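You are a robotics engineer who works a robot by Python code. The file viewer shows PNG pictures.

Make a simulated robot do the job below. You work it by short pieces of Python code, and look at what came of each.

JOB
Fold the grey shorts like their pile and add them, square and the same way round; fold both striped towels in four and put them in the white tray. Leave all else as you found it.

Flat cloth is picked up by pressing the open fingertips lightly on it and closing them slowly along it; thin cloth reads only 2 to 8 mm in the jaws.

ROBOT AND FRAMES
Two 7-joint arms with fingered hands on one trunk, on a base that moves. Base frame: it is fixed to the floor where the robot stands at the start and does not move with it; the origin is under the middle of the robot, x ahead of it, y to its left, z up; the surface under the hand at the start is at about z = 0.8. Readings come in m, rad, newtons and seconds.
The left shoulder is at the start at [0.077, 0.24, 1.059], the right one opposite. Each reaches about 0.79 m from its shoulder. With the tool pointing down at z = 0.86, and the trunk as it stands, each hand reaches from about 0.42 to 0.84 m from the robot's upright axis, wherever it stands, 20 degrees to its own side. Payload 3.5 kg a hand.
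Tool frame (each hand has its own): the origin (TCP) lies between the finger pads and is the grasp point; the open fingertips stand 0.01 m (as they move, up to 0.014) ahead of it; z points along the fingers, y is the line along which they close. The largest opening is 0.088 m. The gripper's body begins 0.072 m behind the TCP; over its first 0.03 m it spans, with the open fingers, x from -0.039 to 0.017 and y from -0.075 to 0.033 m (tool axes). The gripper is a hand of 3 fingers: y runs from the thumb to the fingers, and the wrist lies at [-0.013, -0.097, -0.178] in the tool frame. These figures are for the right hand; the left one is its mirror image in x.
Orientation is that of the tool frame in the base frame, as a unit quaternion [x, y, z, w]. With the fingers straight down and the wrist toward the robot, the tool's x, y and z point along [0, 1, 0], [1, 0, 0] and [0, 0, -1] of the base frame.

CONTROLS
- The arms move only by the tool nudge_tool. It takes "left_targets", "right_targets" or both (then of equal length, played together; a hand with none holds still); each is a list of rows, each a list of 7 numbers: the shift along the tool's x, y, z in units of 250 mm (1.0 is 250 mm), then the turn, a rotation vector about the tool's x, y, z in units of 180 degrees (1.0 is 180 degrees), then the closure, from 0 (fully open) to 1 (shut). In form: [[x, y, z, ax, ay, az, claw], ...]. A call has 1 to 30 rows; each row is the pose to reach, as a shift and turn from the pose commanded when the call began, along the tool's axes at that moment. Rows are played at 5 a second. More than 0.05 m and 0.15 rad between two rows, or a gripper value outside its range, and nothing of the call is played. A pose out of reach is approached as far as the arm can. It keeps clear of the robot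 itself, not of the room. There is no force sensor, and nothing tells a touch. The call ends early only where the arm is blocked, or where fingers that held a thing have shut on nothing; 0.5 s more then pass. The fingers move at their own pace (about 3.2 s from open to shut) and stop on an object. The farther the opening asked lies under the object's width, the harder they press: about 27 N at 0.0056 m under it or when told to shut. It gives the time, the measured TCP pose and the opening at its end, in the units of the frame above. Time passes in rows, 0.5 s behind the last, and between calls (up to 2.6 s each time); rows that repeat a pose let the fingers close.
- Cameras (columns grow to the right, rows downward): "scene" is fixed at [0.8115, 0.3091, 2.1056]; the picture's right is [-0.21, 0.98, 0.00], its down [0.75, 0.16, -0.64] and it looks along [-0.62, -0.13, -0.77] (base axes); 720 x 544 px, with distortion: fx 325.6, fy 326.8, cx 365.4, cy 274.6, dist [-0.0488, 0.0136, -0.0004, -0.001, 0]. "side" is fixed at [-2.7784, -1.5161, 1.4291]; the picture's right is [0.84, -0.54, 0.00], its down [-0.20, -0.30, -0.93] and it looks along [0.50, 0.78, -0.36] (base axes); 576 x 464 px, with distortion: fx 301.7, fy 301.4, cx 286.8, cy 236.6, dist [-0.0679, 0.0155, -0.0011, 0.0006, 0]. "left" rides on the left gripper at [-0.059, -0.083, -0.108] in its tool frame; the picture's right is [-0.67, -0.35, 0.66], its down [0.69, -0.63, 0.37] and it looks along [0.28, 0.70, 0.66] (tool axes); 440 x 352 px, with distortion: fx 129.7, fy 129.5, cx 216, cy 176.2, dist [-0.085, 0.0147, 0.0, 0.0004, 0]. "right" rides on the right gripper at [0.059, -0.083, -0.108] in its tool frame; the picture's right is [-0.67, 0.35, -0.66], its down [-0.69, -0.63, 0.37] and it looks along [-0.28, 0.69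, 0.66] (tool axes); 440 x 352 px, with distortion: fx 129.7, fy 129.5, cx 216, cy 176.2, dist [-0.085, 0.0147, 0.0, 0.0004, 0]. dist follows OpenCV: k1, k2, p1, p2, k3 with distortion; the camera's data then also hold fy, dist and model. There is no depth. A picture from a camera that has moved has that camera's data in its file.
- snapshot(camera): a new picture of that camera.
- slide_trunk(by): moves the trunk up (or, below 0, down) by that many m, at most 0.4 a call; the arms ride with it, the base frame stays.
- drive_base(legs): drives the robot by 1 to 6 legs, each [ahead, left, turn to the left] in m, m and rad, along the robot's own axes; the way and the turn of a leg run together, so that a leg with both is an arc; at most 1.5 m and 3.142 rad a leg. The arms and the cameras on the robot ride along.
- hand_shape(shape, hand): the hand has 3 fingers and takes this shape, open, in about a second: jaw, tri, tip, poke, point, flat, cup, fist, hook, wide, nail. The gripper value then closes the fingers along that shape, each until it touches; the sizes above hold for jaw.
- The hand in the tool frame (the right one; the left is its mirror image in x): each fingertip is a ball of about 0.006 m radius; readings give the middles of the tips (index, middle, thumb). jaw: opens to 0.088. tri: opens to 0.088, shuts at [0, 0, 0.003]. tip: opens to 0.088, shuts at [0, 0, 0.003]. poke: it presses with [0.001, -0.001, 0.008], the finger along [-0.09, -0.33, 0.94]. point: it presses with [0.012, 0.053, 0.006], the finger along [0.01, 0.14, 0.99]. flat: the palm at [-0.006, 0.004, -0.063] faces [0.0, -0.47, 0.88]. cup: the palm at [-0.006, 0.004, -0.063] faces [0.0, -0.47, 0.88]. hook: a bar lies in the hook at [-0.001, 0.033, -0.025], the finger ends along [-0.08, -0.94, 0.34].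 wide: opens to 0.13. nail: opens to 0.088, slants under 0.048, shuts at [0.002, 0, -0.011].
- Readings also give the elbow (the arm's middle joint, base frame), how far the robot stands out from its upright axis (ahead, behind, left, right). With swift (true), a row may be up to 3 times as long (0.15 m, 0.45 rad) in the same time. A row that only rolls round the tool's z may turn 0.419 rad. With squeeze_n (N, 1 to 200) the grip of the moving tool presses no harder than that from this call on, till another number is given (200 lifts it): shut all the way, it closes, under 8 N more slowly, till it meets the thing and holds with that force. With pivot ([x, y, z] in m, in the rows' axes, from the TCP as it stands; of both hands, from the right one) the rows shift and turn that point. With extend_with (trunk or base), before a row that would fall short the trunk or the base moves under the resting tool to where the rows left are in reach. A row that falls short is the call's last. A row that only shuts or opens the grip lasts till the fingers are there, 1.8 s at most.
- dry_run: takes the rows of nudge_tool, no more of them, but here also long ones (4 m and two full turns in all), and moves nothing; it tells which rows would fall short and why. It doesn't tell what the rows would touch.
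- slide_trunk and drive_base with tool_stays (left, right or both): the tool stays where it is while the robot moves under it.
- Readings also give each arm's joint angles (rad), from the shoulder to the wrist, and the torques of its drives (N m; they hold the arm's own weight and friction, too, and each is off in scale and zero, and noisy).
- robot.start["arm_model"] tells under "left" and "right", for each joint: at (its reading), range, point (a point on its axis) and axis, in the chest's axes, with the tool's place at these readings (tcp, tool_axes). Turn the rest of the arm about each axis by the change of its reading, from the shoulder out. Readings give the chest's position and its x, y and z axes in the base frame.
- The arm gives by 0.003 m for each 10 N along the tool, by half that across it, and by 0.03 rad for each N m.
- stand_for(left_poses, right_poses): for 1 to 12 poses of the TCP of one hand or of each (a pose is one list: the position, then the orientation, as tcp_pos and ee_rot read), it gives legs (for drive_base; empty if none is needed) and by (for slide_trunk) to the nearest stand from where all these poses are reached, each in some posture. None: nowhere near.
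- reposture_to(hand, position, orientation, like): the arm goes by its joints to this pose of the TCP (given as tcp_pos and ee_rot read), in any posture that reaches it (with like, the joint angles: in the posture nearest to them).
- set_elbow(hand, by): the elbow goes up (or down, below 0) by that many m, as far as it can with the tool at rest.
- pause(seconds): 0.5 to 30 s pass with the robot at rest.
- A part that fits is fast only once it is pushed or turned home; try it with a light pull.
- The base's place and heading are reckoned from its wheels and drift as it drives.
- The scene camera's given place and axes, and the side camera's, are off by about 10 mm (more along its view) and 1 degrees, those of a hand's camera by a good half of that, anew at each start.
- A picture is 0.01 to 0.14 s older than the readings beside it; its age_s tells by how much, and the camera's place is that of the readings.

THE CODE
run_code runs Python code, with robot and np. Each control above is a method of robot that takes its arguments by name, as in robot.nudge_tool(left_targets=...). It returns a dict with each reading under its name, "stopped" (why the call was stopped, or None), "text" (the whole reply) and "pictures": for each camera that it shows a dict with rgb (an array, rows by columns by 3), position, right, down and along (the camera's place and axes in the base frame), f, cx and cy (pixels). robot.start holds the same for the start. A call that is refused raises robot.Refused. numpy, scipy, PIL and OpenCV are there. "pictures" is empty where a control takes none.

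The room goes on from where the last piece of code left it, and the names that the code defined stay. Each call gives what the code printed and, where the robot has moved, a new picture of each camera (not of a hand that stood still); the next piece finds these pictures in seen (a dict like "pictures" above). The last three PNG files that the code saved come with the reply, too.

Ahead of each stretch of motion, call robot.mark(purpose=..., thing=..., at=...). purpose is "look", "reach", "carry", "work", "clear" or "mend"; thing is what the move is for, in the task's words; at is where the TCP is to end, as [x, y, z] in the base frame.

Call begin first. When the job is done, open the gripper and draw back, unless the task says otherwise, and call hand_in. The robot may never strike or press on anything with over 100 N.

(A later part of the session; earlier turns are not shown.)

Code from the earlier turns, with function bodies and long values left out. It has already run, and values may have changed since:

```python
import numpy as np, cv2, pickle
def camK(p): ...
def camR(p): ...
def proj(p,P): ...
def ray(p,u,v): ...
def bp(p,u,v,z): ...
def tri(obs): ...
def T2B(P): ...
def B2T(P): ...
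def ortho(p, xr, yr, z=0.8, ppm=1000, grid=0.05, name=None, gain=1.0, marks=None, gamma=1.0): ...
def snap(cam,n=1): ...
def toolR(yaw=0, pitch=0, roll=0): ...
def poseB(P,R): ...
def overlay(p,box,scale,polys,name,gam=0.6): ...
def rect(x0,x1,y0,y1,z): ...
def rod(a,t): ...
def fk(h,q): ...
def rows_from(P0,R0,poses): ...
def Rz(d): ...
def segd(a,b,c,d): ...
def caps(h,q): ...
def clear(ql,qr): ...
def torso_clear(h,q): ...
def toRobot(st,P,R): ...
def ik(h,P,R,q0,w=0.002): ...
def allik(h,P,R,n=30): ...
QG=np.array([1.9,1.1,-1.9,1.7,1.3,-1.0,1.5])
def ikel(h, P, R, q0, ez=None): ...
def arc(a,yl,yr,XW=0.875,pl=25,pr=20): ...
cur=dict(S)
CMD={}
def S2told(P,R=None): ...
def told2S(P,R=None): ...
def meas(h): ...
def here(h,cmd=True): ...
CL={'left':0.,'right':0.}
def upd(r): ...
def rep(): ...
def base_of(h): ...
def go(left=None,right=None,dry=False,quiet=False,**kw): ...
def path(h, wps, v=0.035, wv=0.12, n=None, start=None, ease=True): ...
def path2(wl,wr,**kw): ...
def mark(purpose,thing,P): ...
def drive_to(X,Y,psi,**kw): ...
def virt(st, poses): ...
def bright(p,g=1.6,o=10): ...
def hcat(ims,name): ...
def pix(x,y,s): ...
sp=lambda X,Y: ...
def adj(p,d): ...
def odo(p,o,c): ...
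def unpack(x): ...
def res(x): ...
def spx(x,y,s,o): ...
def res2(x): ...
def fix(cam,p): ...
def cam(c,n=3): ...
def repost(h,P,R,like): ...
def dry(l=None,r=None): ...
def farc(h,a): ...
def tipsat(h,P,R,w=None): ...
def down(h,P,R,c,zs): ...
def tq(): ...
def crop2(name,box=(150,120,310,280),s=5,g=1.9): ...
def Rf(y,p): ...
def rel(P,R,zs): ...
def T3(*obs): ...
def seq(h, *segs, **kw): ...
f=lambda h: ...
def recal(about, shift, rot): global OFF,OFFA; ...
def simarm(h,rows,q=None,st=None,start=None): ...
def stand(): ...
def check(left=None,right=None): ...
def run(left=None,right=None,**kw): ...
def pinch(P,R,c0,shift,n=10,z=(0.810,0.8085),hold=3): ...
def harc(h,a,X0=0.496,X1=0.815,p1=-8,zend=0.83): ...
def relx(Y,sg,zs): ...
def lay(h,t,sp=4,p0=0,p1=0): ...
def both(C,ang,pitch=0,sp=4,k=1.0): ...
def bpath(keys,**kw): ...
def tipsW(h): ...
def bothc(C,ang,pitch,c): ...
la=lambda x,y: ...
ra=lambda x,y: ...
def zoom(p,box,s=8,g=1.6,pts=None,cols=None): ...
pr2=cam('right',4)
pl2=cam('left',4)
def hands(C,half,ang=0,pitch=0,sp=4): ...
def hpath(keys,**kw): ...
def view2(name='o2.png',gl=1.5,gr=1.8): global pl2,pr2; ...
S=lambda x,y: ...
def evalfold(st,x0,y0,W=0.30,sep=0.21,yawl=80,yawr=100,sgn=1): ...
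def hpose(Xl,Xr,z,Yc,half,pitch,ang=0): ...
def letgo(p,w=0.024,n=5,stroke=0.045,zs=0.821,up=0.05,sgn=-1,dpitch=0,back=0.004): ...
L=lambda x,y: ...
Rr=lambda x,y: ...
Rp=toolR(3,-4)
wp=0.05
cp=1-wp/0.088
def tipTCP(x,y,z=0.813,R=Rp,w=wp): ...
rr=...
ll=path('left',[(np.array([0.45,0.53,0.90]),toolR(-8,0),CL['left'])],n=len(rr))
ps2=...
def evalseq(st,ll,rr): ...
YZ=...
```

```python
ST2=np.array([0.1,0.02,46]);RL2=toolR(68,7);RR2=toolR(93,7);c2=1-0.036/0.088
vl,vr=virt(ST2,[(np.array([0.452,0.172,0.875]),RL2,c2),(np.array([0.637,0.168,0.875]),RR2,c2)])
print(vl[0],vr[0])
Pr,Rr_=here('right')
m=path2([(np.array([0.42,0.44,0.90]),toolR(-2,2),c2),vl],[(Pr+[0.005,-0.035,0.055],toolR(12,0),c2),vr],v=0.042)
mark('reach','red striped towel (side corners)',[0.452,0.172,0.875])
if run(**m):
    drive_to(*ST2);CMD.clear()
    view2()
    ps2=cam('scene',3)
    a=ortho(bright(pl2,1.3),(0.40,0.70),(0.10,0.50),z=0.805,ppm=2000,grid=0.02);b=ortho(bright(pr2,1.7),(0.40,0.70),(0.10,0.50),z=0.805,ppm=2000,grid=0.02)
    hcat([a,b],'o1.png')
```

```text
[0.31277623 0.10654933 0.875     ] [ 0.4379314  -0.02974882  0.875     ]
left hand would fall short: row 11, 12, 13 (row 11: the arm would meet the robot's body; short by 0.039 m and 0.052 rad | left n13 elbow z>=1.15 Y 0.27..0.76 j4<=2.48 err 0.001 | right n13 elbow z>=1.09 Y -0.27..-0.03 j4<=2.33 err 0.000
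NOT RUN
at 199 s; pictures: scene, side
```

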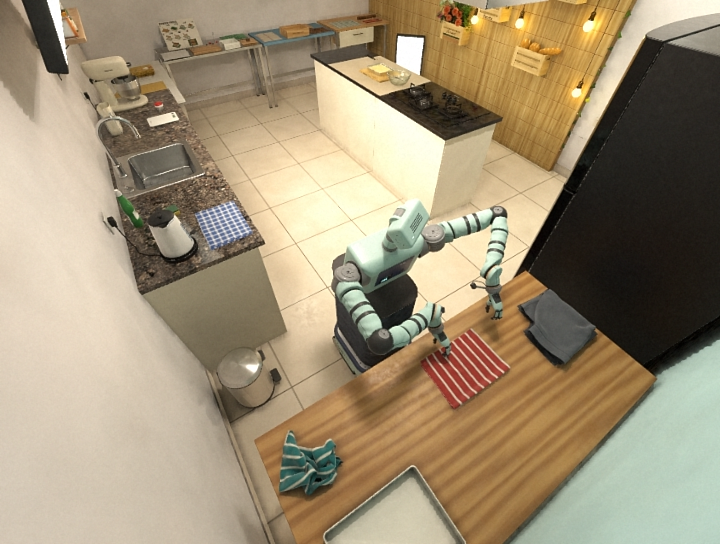

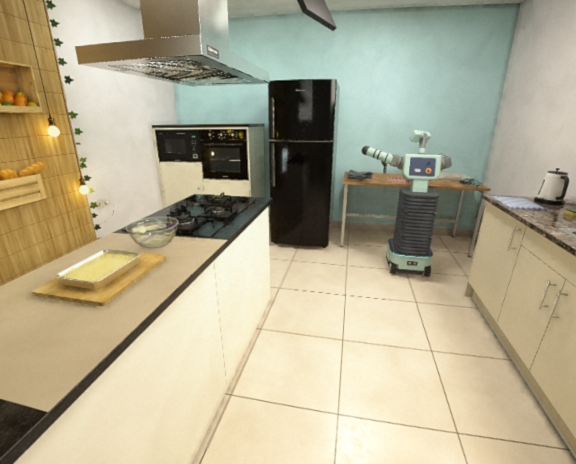

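```python
def dryfrom(st,ll,rr,pre=None):
    vl=virt(st,ll);vr=virt(st,rr)
    if pre: vl=pre[0]+vl;vr=pre[1]+vr
    return dry(vl,vr)
pre=([(np.array([0.42,0.44,0.90]),toolR(-2,2),c2)],[(Pr+[0.005,-0.035,0.055],toolR(12,0),c2)])
for yl,yr in((68,93),(58,90)):
  for st in ([0.1,-0.03,46],[0.07,0.0,42],[0.04,0.02,38],[0.1,-0.05,52],[0.03,0.06,35],[0.05,0.02,48]):
    ll=[(np.array([0.452,y,z]),toolR(yl,6),1) for y,z in YZ];rr=[(np.array([0.637,y,z]),toolR(yr,6),1) for y,z in YZ]
    print(yl,yr,st,dryfrom(np.array(st),ll,rr,pre)[:260]);print('     ',evalseq(np.array(st),ll,rr))
```

```text
68 93 [0.1, -0.03, 46] left hand would fall short: row 2, 3, 4 (row 2: the arm would meet the robot's body; short by 0.045 m and 0.07 rad // right hand would fall short: row 8 (row 8: the arm is stretched; short by 0.009 m and 0.0 rad; another posture of the arm reaches the last pos
      l err 0.000 el 1.20 j2 -0.14..0.59 j4 1.66..1.89 j7 2.40..2.97 | r err 0.003 el 1.03 j2 0.24..1.59 j4 0.23..2.03 j7 -0.46..0.09 clr 0.060
68 93 [0.07, 0.0, 42] left hand would fall short: row 2, 3, 4 (row 2: the arm would meet the robot's body; short by 0.055 m and 0.087 rad // right hand would fall short: row 8 (row 8: the arm is stretched; short by 0.02 m and 0.0 rad; another posture of the arm reaches the last pos
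      l err 0.000 el 1.20 j2 -0.15..0.61 j4 1.61..1.83 j7 2.47..2.97 | r err 0.010 el 1.03 j2 0.22..1.54 j4 0.20..1.92 j7 -0.55..-0.13 clr 0.055
68 93 [0.04, 0.02, 38] left hand would fall short: row 2, 3, 4 (row 2: the arm would meet the robot's body; short by 0.056 m and 0.105 rad // right hand would fall short: row 8, 9 (row 8: the arm is stretched; short by 0.047 m and 0.0 rad; another posture of the arm reaches the last
      l err 0.000 el 1.18 j2 -0.14..0.64 j4 1.50..1.78 j7 2.50..2.97 | r err 0.027 el 1.03 j2 0.20..1.45 j4 0.20..1.77 j7 -0.67..-0.33 clr 0.042
68 93 [0.1, -0.05, 52] left hand would fall short: row 2, 3 (row 2: the arm would meet the robot's body; short by 0.031 m and 0.035 rad
      l err 0.000 el 1.17 j2 -0.12..0.56 j4 1.48..1.78 j7 2.24..2.94 | r err 0.000 el 1.04 j2 0.47..1.71 j4 0.49..2.08 j7 -0.32..0.15 clr 0.062
68 93 [0.03, 0.06, 35] left hand would fall short: row 2, 3, 4 (row 2: the arm would meet the robot's body; short by 0.079 m and 0.14 rad // right hand would fall short: row 8, 9 (row 8: the arm is stretched; short by 0.034 m and 0.0 rad; another posture of the arm reaches the last 
      l err 0.000 el 1.17 j2 -0.21..0.61 j4 1.41..1.79 j7 2.61..2.97 | r err 0.018 el 1.03 j2 0.20..1.46 j4 0.20..1.74 j7 -0.81..-0.42 clr 0.048
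68 93 [0.05, 0.02, 48] left hand would fall short: row 2, 3, 4 (row 2: the arm would meet the robot's body; short by 0.085 m and 0.087 rad
      l err 0.000 el 1.17 j2 -0.30..0.41 j4 1.37..1.61 j7 2.37..2.83 | r err 0.000 el 1.06 j2 0.62..1.78 j4 0.69..1.95 j7 -0.71..-0.20 clr 0.062
58 90 [0.1, -0.03, 46] left hand would fall short: row 2, 3 (row 2: the arm would meet the robot's body; short by 0.005 m and 0.0 rad // right hand would fall short: row 8 (row 8: the arm is stretched; short by 0.004 m and 0.0 rad; another posture of the arm reaches the last pose
      l err 0.000 el 1.19 j2 -0.06..0.70 j4 1.71..1.96 j7 2.28..2.97 | r err 0.001 el 1.03 j2 0.29..1.59 j4 0.34..2.06 j7 -0.33..0.28 clr 0.076
58 90 [0.07, 0.0, 42] left hand would fall short: row 2, 3 (row 2: the arm would meet the robot's body; short by 0.018 m and 0.017 rad // right hand would fall short: row 8 (row 8: the arm is stretched; short by 0.015 m and 0.0 rad; another posture of the arm reaches the last pose
      l err 0.000 el 1.18 j2 -0.07..0.73 j4 1.71..1.91 j7 2.34..2.96 | r err 0.007 el 1.03 j2 0.22..1.55 j4 0.21..1.95 j7 -0.49..-0.01 clr 0.072
58 90 [0.04, 0.02, 38] left hand would fall short: row 2, 3 (row 2: the arm would meet the robot's body; short by 0.016 m and 0.017 rad // right hand would fall short: row 8, 9 (row 8: the arm is stretched; short by 0.041 m and 0.0 rad; another posture of the arm reaches the last po
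      l err 0.000 el 1.18 j2 -0.08..0.73 j4 1.61..1.85 j7 2.38..2.93 | r err 0.024 el 1.03 j2 0.20..1.46 j4 0.20..1.80 j7 -0.57..-0.22 clr 0.059
58 90 [0.1, -0.05, 52] every row is in reach
      l err 0.000 el 1.16 j2 -0.06..0.63 j4 1.53..1.86 j7 2.10..2.89 | r err 0.000 el 1.04 j2 0.50..1.72 j4 0.57..2.10 j7 -0.19..0.37 clr 0.077
58 90 [0.03, 0.06, 35] left hand would fall short: row 2, 3, 4 (row 2: the arm would meet the robot's body; short by 0.047 m and 0.052 rad // right hand would fall short: row 8 (row 8: the arm is stretched; short by 0.028 m and 0.0 rad; another posture of the arm reaches the last po
      l err 0.000 el 1.18 j2 -0.15..0.69 j4 1.52..1.87 j7 2.50..2.93 | r err 0.014 el 1.03 j2 0.20..1.47 j4 0.20..1.77 j7 -0.71..-0.32 clr 0.066
58 90 [0.05, 0.02, 48] left hand would fall short: row 2, 3 (row 2: the arm would meet the robot's body; short by 0.023 m and 0.017 rad
      l err 0.000 el 1.18 j2 -0.24..0.48 j4 1.48..1.70 j7 2.26..2.77 | r err 0.000 el 1.06 j2 0.64..1.78 j4 0.74..1.98 j7 -0.56..-0.08 clr 0.067
at 199 s; pictures: scene, side
```

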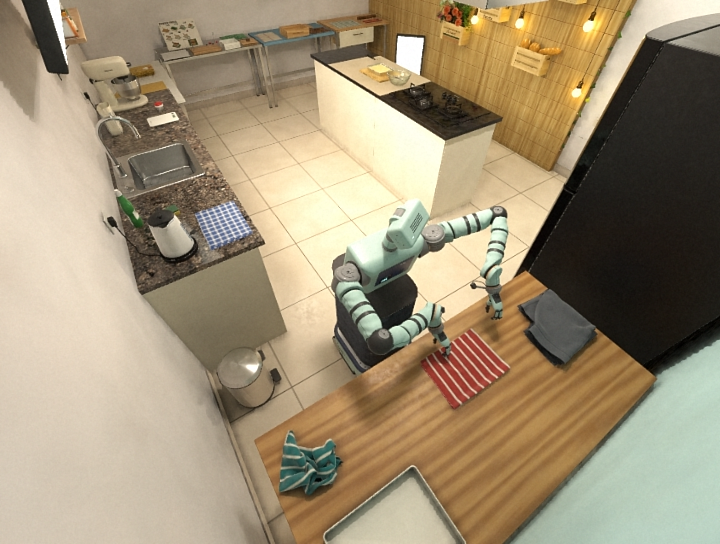

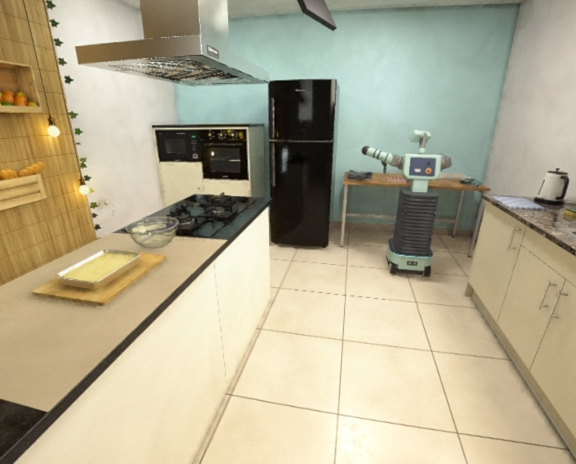

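```python
YZ=[(0.165,0.87),(0.165,0.808),(0.24,0.88),(0.32,0.95),(0.39,0.89),(0.455,0.83),(0.49,0.83),(0.47,0.87),(0.4,0.87),(0.33,0.86),(0.33,0.81)]
for yl,yr in((66,92),(60,90)):
  for st in ([0.1,-0.07,55],[0.1,-0.09,60],[0.1,-0.07,62],[0.105,-0.10,66]):
    ll=[(np.array([0.452,y,z]),toolR(yl,6),1) for y,z in YZ];rr=[(np.array([0.637,y,z]),toolR(yr,6),1) for y,z in YZ]
    print(yl,yr,st,dryfrom(np.array(st),ll,rr,pre)[:260]);print('     ',evalseq(np.array(st),ll,rr))
```

```text
66 92 [0.1, -0.07, 55] every row is in reach
      l err 0.000 el 1.16 j2 -0.13..0.51 j4 1.38..1.75 j7 2.12..2.88 | r err 0.000 el 1.04 j2 0.56..1.78 j4 0.60..2.10 j7 -0.24..0.24 clr 0.064
66 92 [0.1, -0.09, 60] every row is in reach
      l err 0.000 el 1.13 j2 -0.16..0.39 j4 1.17..1.65 j7 1.93..2.78 | r err 0.000 el 1.05 j2 0.67..1.87 j4 0.66..2.12 j7 -0.20..0.27 clr 0.064
66 92 [0.1, -0.07, 62] every row is in reach
      l err 0.000 el 1.14 j2 -0.24..0.31 j4 1.18..1.62 j7 1.97..2.75 | r err 0.000 el 1.07 j2 0.87..2.00 j4 0.94..2.17 j7 -0.08..0.33 clr 0.058
66 92 [0.105, -0.1, 66] every row is in reach
      l err 0.000 el 1.11 j2 -0.23..0.24 j4 0.95..1.56 j7 1.74..2.68 | r err 0.000 el 1.06 j2 0.88..2.03 j4 0.87..2.17 j7 -0.09..0.37 clr 0.064
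60 90 [0.1, -0.07, 55] every row is in reach
      l err 0.000 el 1.16 j2 -0.09..0.55 j4 1.42..1.80 j7 2.04..2.85 | r err 0.000 el 1.05 j2 0.58..1.78 j4 0.64..2.12 j7 -0.15..0.38 clr 0.073
60 90 [0.1, -0.09, 60] every row is in reach
      l err 0.000 el 1.13 j2 -0.12..0.43 j4 1.21..1.70 j7 1.84..2.75 | r err 0.000 el 1.05 j2 0.69..1.87 j4 0.69..2.13 j7 -0.12..0.42 clr 0.073
60 90 [0.1, -0.07, 62] every row is in reach
      l err 0.000 el 1.14 j2 -0.21..0.36 j4 1.22..1.67 j7 1.88..2.72 | r err 0.000 el 1.07 j2 0.87..2.01 j4 0.96..2.19 j7 0.01..0.47 clr 0.062
60 90 [0.105, -0.1, 66] every row is in reach
      l err 0.000 el 1.11 j2 -0.19..0.28 j4 1.00..1.62 j7 1.64..2.65 | r err 0.000 el 1.06 j2 0.89..2.04 j4 0.89..2.19 j7 -0.01..0.51 clr 0.073
at 199 s; pictures: scene, side
```

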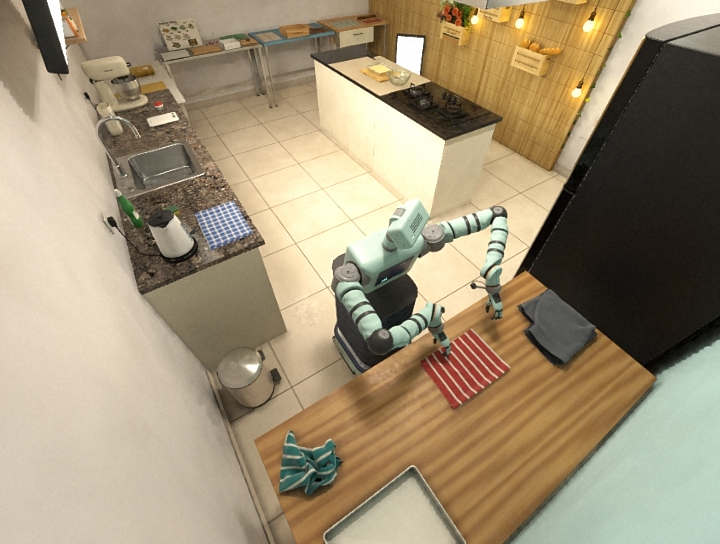

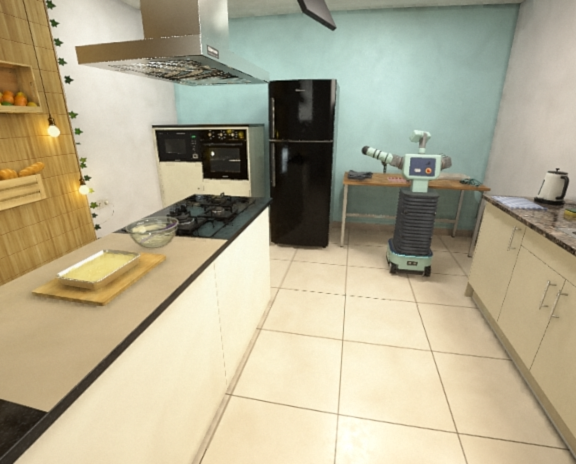

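```python
ST2=np.array([0.095,-0.08,58]);RL2=toolR(68,7);RR2=toolR(93,7)
vl,vr=virt(ST2,[(np.array([0.452,0.172,0.875]),RL2,c2),(np.array([0.637,0.168,0.875]),RR2,c2)])
print(vl[0],vr[0])
m=path2([(np.array([0.43,0.44,0.90]),toolR(-4,2),c2),vl],[(Pr+[0.005,-0.035,0.055],toolR(8,0),c2),vr],v=0.042)
mark('reach','red striped towel (side corners)',[0.452,0.172,0.875])
if run(**m):
    drive_to(*ST2);CMD.clear()
    view2()
    ps2=cam('scene',3)
    a=ortho(bright(pl2,1.3),(0.40,0.70),(0.10,0.50),z=0.805,ppm=2000,grid=0.02);b=ortho(bright(pr2,1.7),(0.40,0.70),(0.10,0.50),z=0.805,ppm=2000,grid=0.02)
    hcat([a,b],'o1.png')
```

```text
[0.36172978 0.0847828  0.875     ] [ 0.45581203 -0.07455813  0.875     ]
every row is in reach | left n13 elbow z>=1.15 Y 0.33..0.76 j4<=2.44 err 0.000 | right n13 elbow z>=1.09 Y -0.27..-0.03 j4<=2.34 err 0.000
t 203.0 stopped None stand [-0.041  0.252 -0.206] chest z 1.0666
left [0.362  0.0844 0.8755] w 0.035 cmd-meas [-0.3  0.3 -0.5] rot 0.003 yaw 10 z [ 0.12  0.02 -0.99] q [ 2.06  0.03 -1.49  1.63  1.85 -2.19  2.98] elbow [0.33 0.34 1.12]
right [ 0.4559 -0.0741  0.8739] w 0.0357 cmd-meas [-0.  -0.5  1.1] rot 0.003 yaw 35 z [ 0.1   0.07 -0.99] q [ 1.46  1.83 -1.47  2.09  1.86 -0.49  0.05] elbow [ 0.12 -0.27  1.14]
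t 206.8 stopped None stand [ 0.091 -0.076 57.478] chest z 1.0667
left [0.4475 0.1754 0.8757] w 0.035 cmd-meas [ 5.2 -2.5 -0.7] rot 0.005 yaw 68 z [ 0.05  0.11 -0.99] q [ 1.95  0.02 -1.41  1.63  1.85 -2.37  3.03] elbow [0.21 0.29 1.09]
right [0.6314 0.1698 0.8746] w 0.0357 cmd-meas [ 6.2 -3.1  0.4] rot 0.003 yaw 92 z [-0.    0.12 -0.99] q [ 1.46  1.83 -1.47  2.09  1.86 -0.49  0.05] elbow [ 0.62 -0.22  1.14]
at 207 s; pictures: scene, right, left, side, o2.png, o1.png
```

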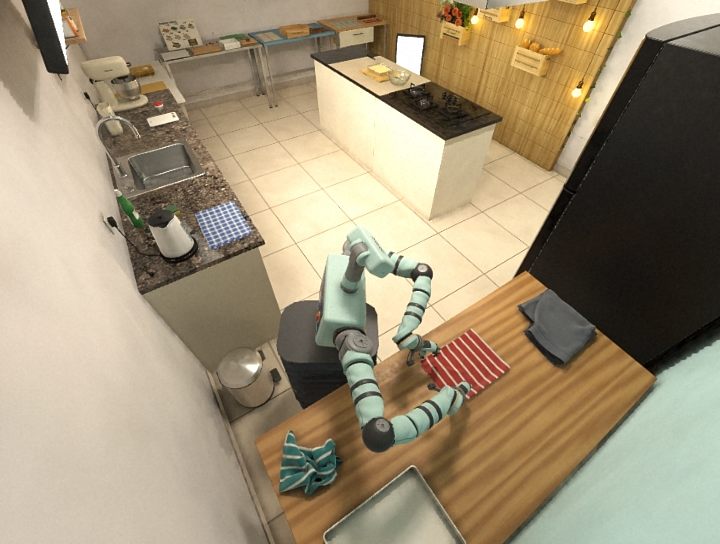

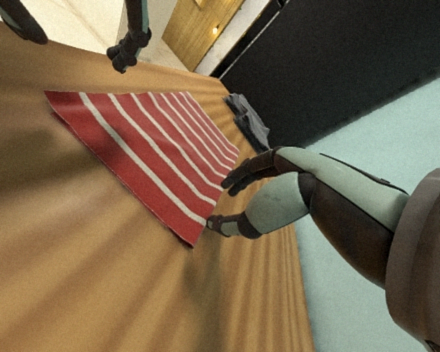

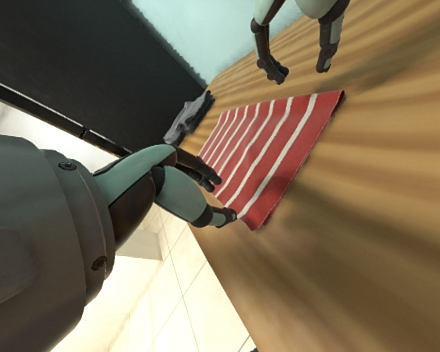

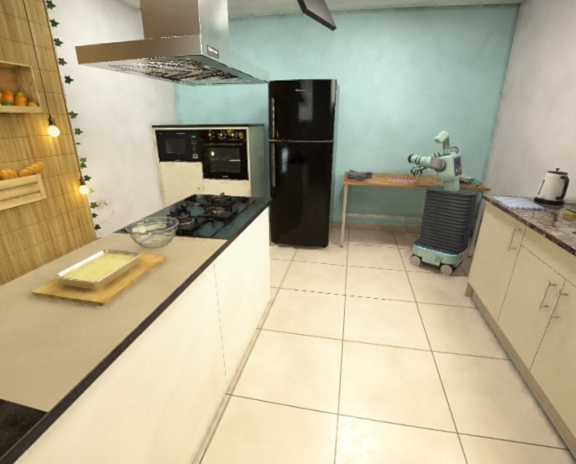

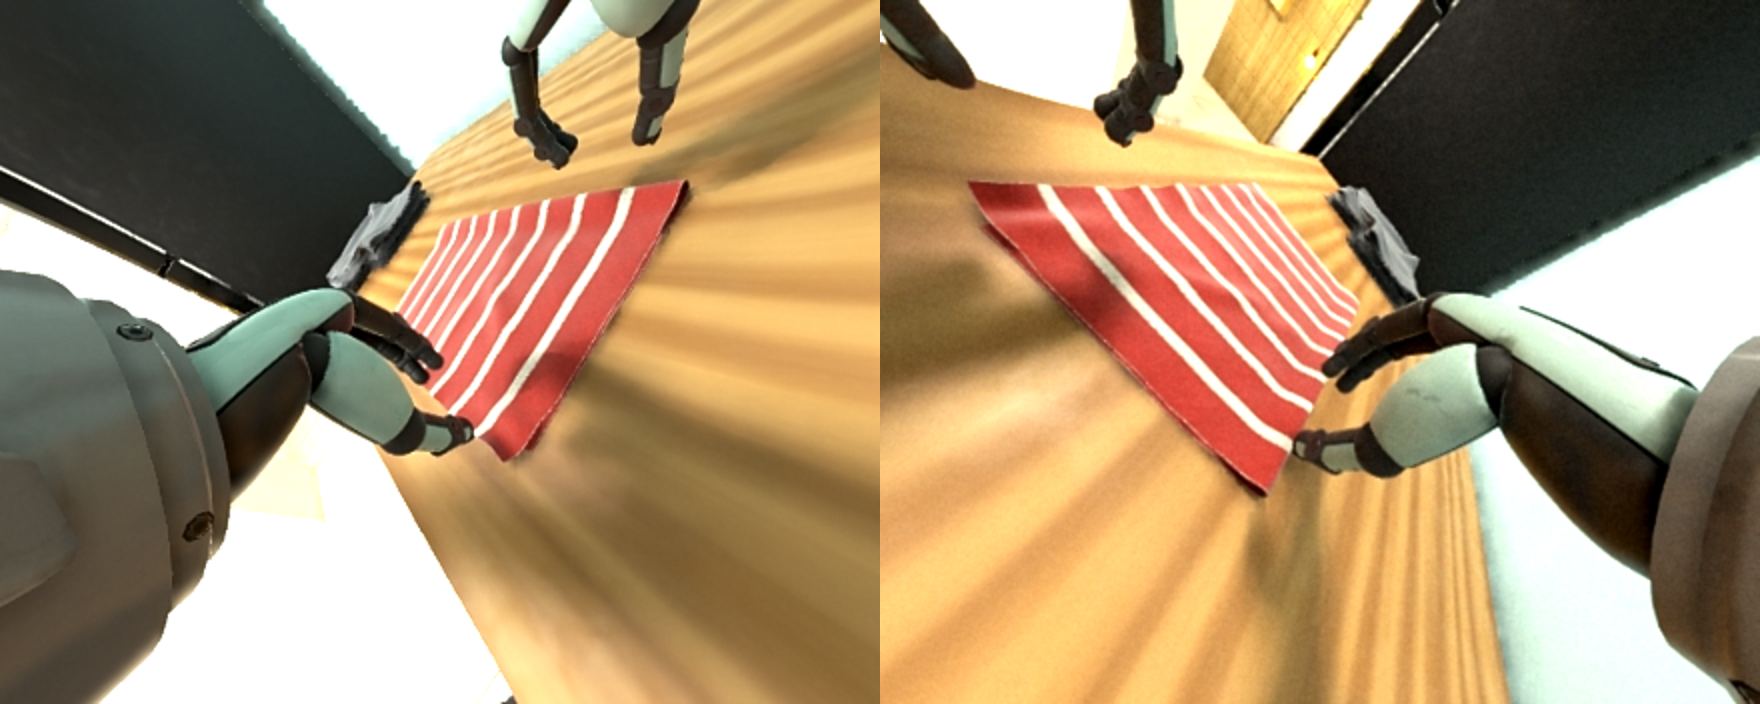

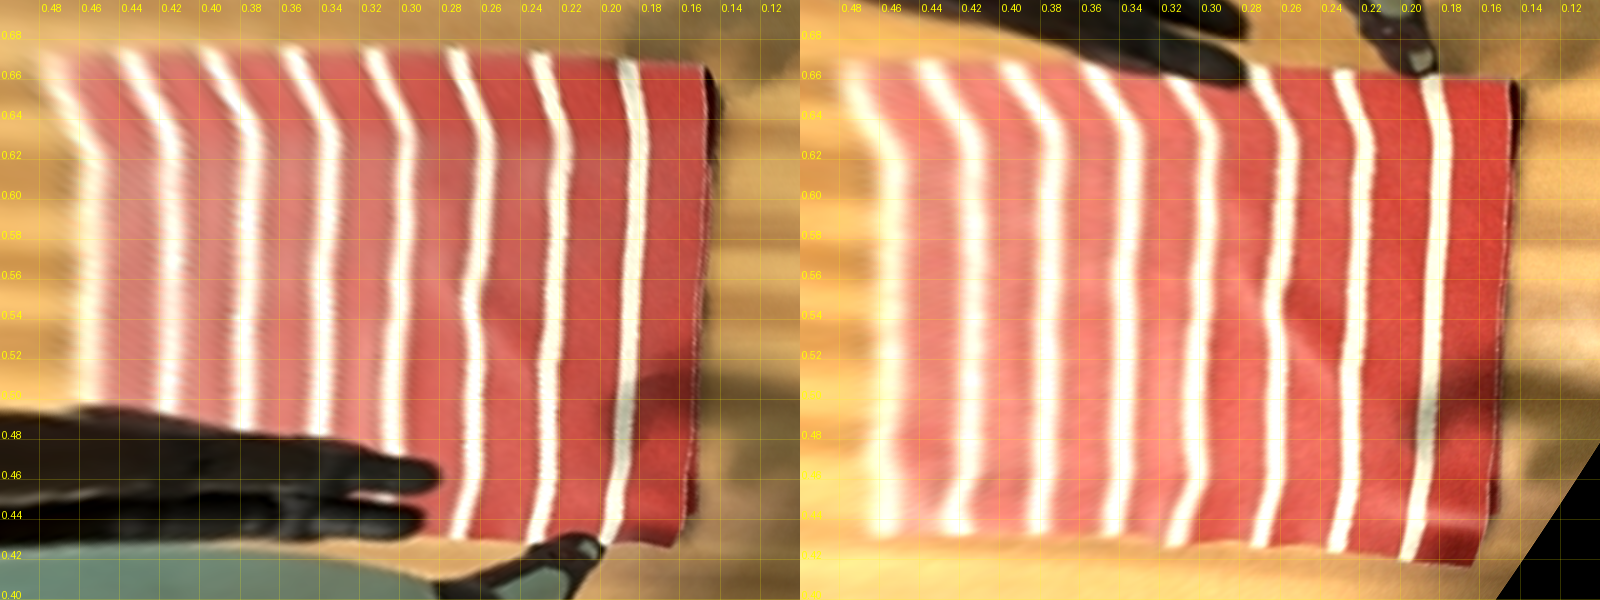

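```python
recal([0.445,0.152],[-0.002,0.011],0.3)
pr2=cam('right',4);pl2=cam('left',4);rep()
a=ortho(bright(pl2,1.5),(0.40,0.52),(0.12,0.24),z=0.803,ppm=6000,grid=0.01);b=ortho(bright(pr2,1.8),(0.57,0.69),(0.12,0.24),z=0.803,ppm=6000,grid=0.01)
hcat([a,b],'o1.png')
hcat([zoom(pl2,(220,180,300,250),10,1.5),zoom(pr2,(30,75,110,145),10,1.8)],'o2.png')
```

```text
t 206.8 stopped None stand [ 0.09  -0.067 57.778] chest z 1.0667
left [0.4454 0.1864 0.8757] w 0.035  yaw 68 z [ 0.05  0.11 -0.99] q [ 1.95  0.02 -1.41  1.63  1.85 -2.37  3.03] elbow [0.21 0.3  1.09]
right [0.6293 0.1818 0.8746] w 0.0357  yaw 93 z [-0.    0.12 -0.99] q [ 1.46  1.83 -1.47  2.09  1.86 -0.49  0.05] elbow [ 0.62 -0.2   1.14]
at 207 s; pictures: o1.png, o2.png
```

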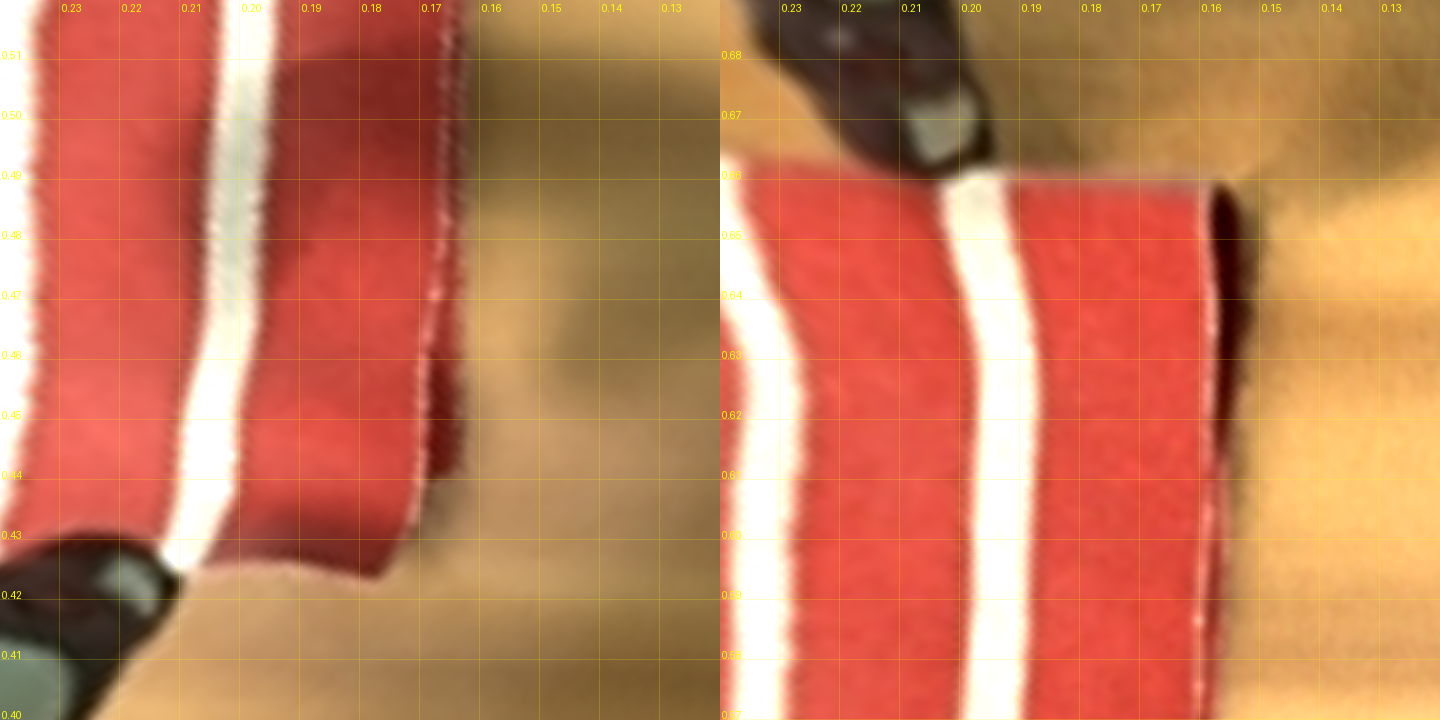

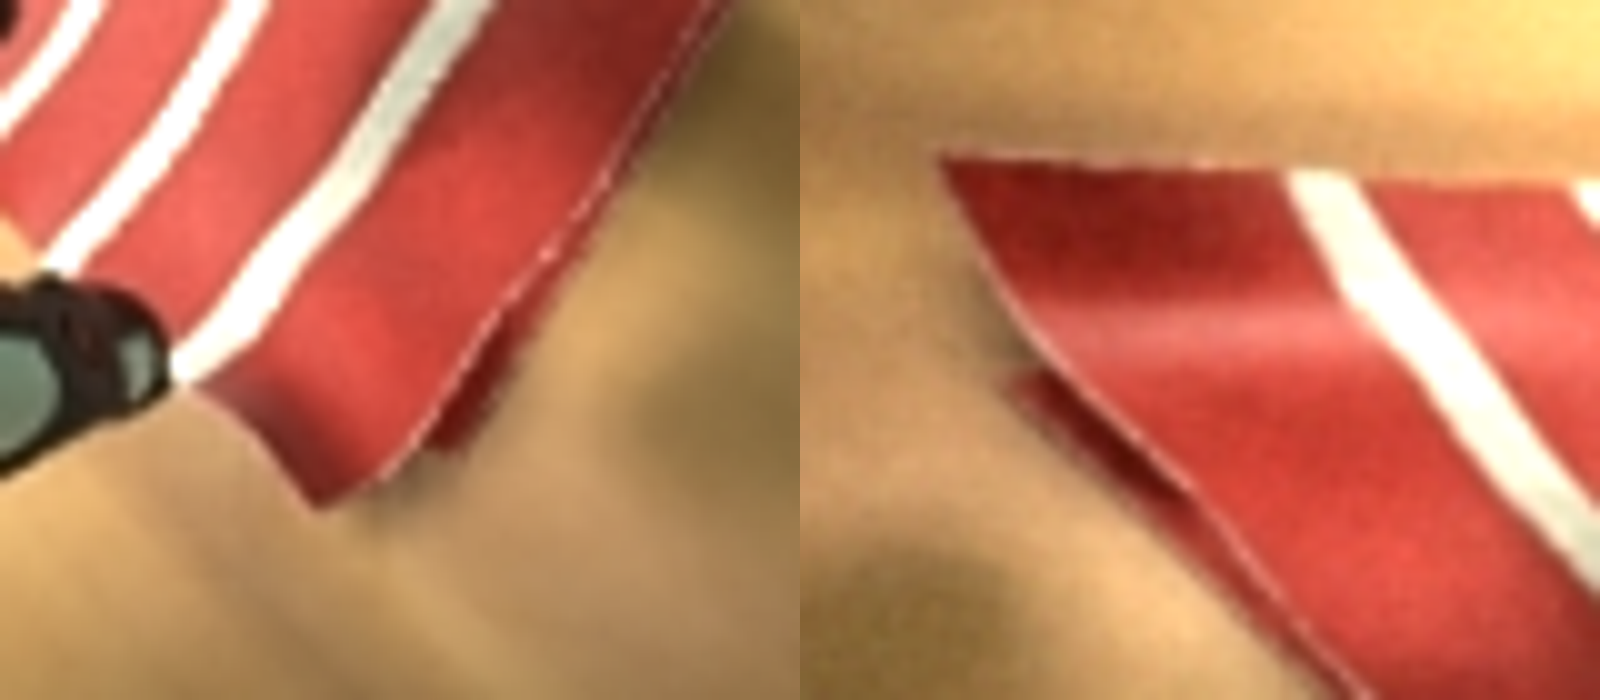

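```python
GL=np.array([0.461,0.173,0.8085]);GR=np.array([0.641,0.165,0.8085])
def scoop(h,G,R,c,w,z=(0.8085,0.8075),n=9,zs=(0.850,0.832,0.820,0.813)):
    P=here(h)[0];out=[]
    for i,zz in enumerate(zs):
        t=min(1,(i+1)/2);out.append((np.r_[P[:2]+(G[:2]-P[:2])*t,zz],R,c))
    return out+down(h,G,R,c,[z[0]+0.001,z[0]])+pinch(G,R,c,w/2-0.002,n=n,z=z,hold=3)
mark('reach','red striped towel (side corners)',GL)
if run(scoop('left',GL,RL2,c2,0.036),scoop('right',GR,RR2,c2,0.036)):
    print(cur['left_fingertips'],cur['right_fingertips'])
    pr2=cam('right',4);pl2=cam('left',4)
    hcat([zoom(pl2,(190,165,280,245),9,1.7),zoom(pr2,(155,165,245,245),9,2.0)],'o1.png')
    hcat([zoom(pr2,(40,0,160,100),7,2.0),zoom(pl2,(260,40,380,140),7,1.7)],'o2.png')
```

```text
every row is in reach | left n18 elbow z>=1.06 Y 0.28..0.29 j4<=1.59 err 0.000 | right n18 elbow z>=1.12 Y -0.20..-0.18 j4<=2.08 err 0.000
t 210.8 stopped None stand [ 0.09  -0.068 57.754] chest z 1.0671
left [0.4682 0.1871 0.8105] w 0.0 cmd-meas [-1.2  0.6 -3. ] rot 0.003 yaw 68 z [ 0.05  0.11 -0.99] q [ 1.84 -0.08 -1.51  1.46  1.6  -2.18  2.88] elbow [0.22 0.28 1.04]
right [0.6403 0.1803 0.8094] w 0.0021 cmd-meas [-0.1  0.5 -1.9] rot 0.004 yaw 93 z [-0.01  0.12 -0.99] q [ 1.34  1.73 -1.55  2.    1.78 -0.31 -0.06] elbow [ 0.63 -0.18  1.12]
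[[-0.005, -0.0015, 0.0025], [0.0091, 0.0005, 0.0022], [0.0015, 0.0033, 0.0016]] [[0.0067, 0.0043, 0.0012], [-0.0099, 0.0051, 0.0019], [0.0, 0.0042, -0.0022]]
at 211 s; pictures: scene, right, left, side, o1.png, o2.png
```

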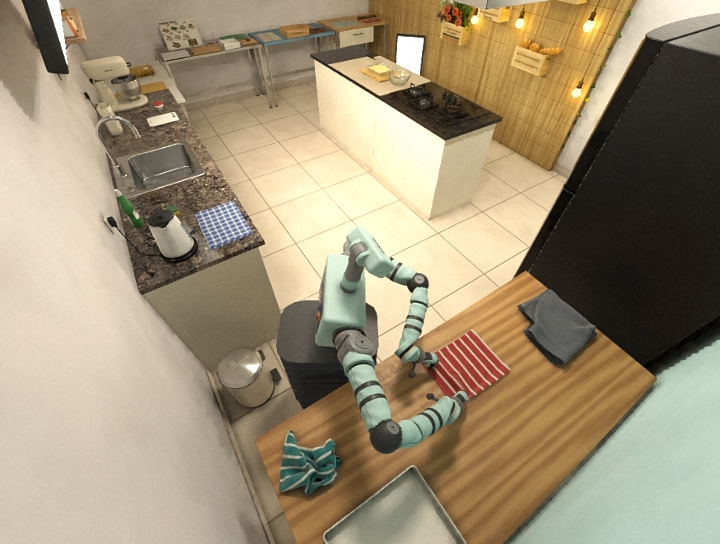

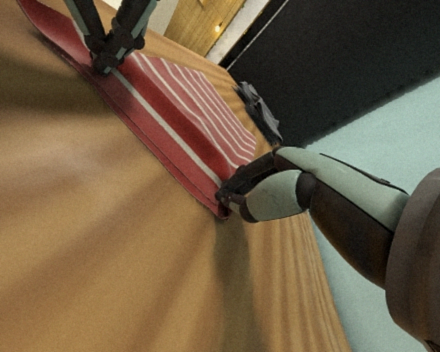

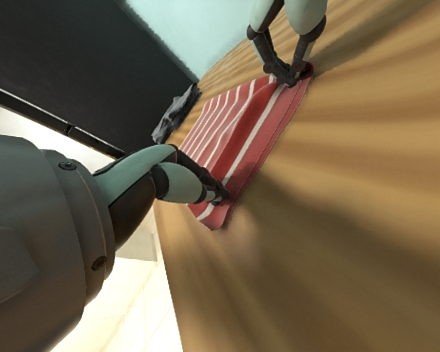

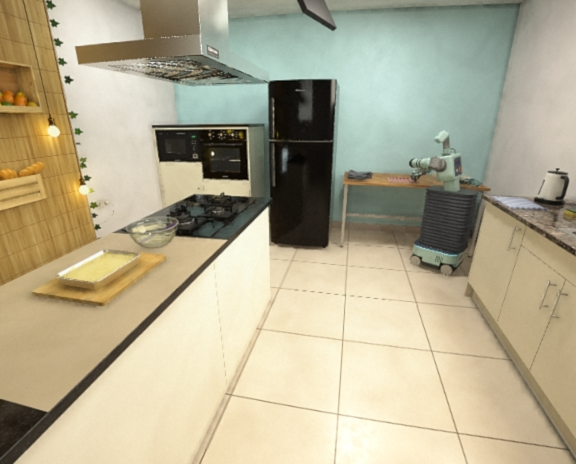

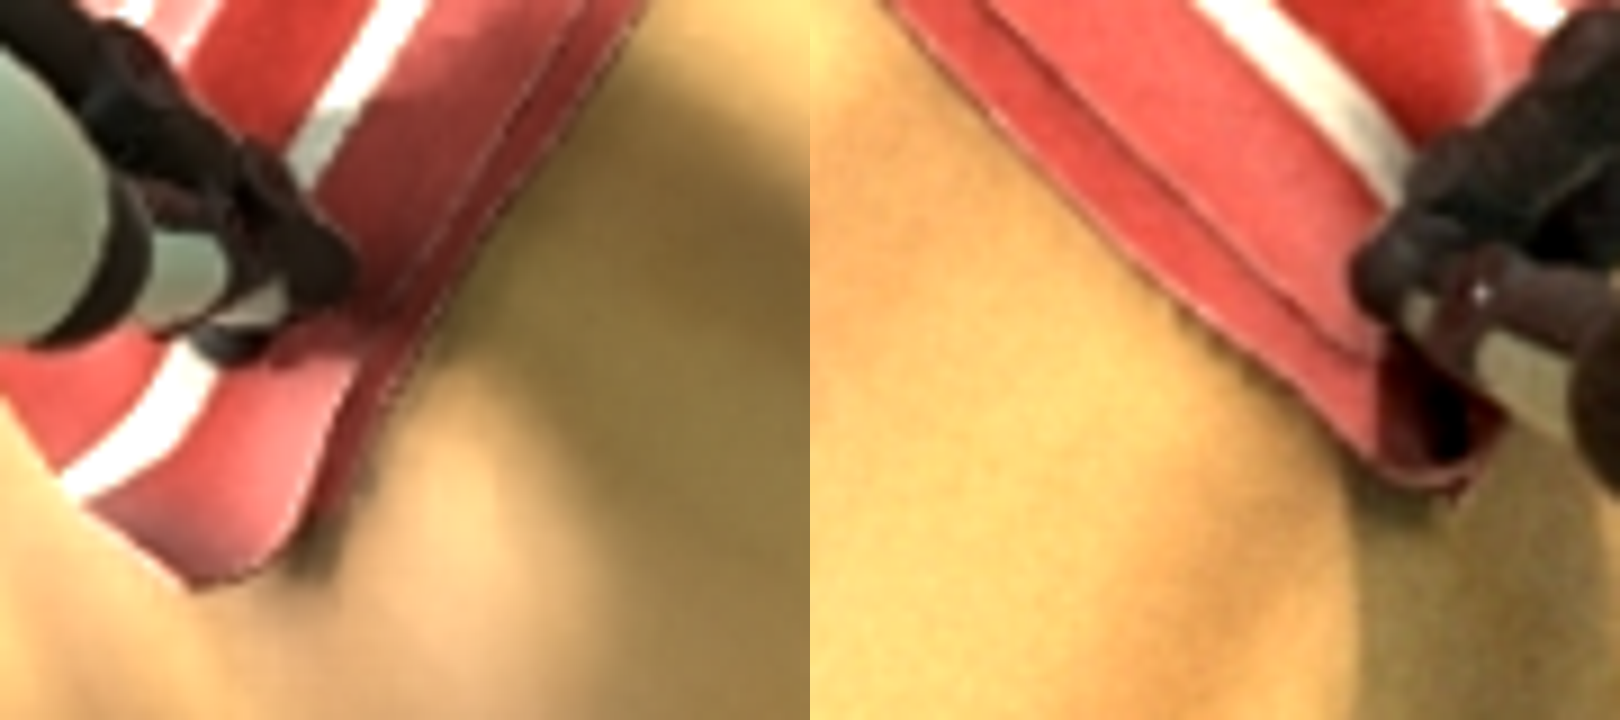

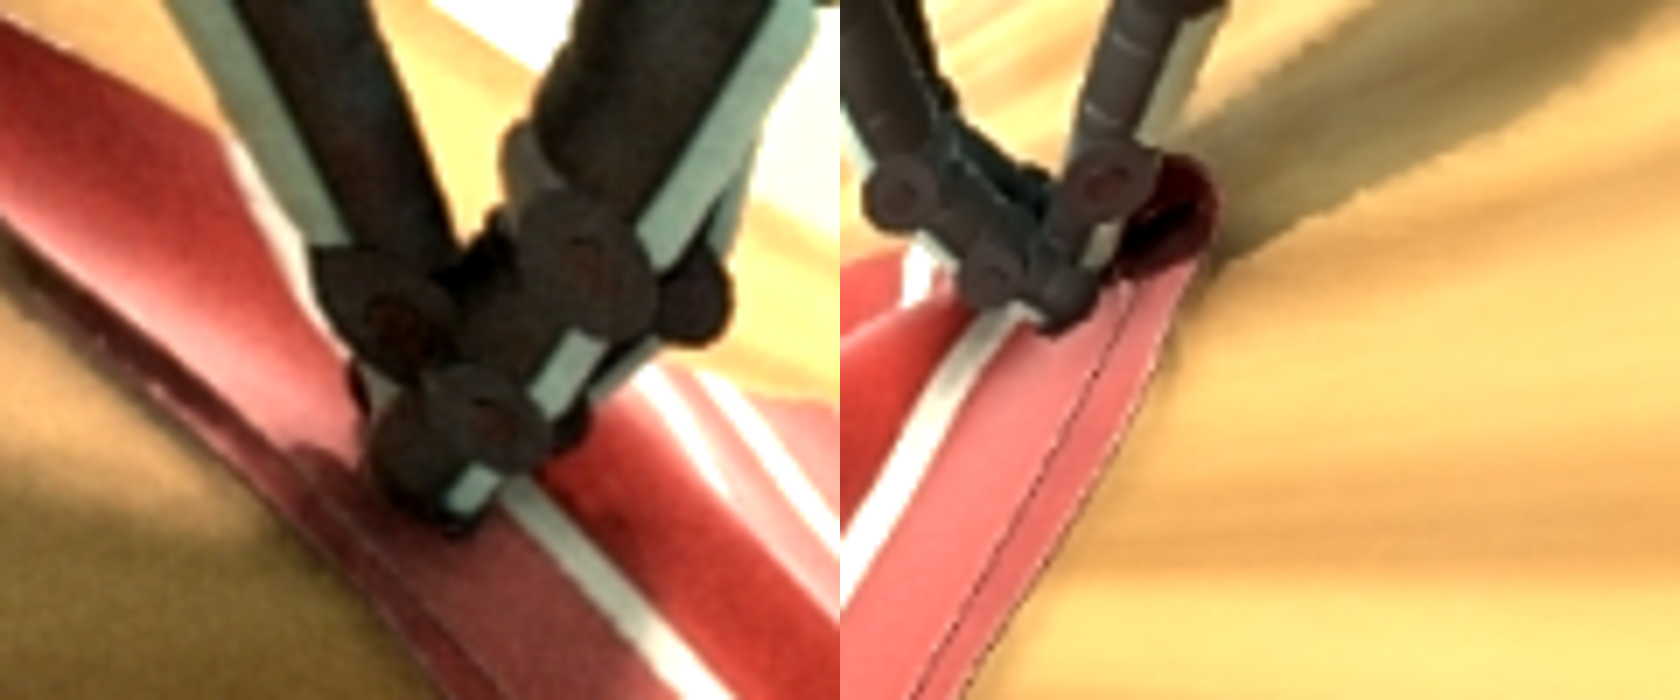

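```python
c3=1-0.056/0.088
Pl,_=here('left');Pr,_=here('right')
def upopen(P,R,c,dz=0.035,dxy=(0,0),n=6):
    return [(P+[dxy[0]*t,dxy[1]*t,dz*min(1,t*1.5+0.0)],R,1 if i==0 else c) for i,t in enumerate(np.arange(1,n+1)/n)]
RL2=toolR(68,3);RR2=toolR(93,3)
mark('mend','red striped towel (side corners)',Pl+[0,0.008,0.035])
if run(upopen(Pl,RL2,c3,dxy=(0,0.008)),upopen(Pr,RR2,c3,dxy=(0,0.008))):
    print(cur['left_fingertips'],cur['right_fingertips'])
    pr2=cam('right',4);pl2=cam('left',4);ps2=cam('scene',4)
    a=ortho(bright(pl2,1.5),(0.40,0.68),(0.13,0.29),z=0.803,ppm=3500,grid=0.01);b=ortho(bright(pr2,1.8),(0.40,0.68),(0.13,0.29),z=0.803,ppm=3500,grid=0.01)
    hcat([a,b],'o1.png')
    hcat([zoom(pl2,(190,50,360,250),5,1.7),zoom(pr2,(20,30,250,250),4,2.0)],'o2.png')
```

```text
every row is in reach | left n6 elbow z>=1.04 Y 0.30..0.30 j4<=1.51 err 0.000 | right n6 elbow z>=1.12 Y -0.18..-0.18 j4<=2.01 err 0.000
t 213.0 stopped None stand [ 0.091 -0.067 57.749] chest z 1.0667
left [0.468  0.1953 0.8422] w 0.0576 cmd-meas [-1.1  0.4  0.3] rot 0.003 yaw 68 z [ 0.02  0.05 -1.  ] q [ 1.96 -0.   -1.5   1.49  1.72 -2.08  2.81] elbow [0.21 0.3  1.08]
right [0.6412 0.1885 0.8425] w 0.0557 cmd-meas [-1.   0.4 -0. ] rot 0.004 yaw 93 z [-0.    0.06 -1.  ] q [ 1.44  1.74 -1.51  2.    1.84 -0.52  0.04] elbow [ 0.63 -0.18  1.13]
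[[-0.0053, 0.0337, 0.0041], [0.0093, 0.0336, 0.004], [-0.0003, -0.0351, 0.003]] [[0.005, 0.033, 0.0038], [-0.0083, 0.0344, 0.0023], [-0.0003, -0.0341, 0.0025]]
at 213 s; pictures: scene, right, left, side, o1.png, o2.png
```

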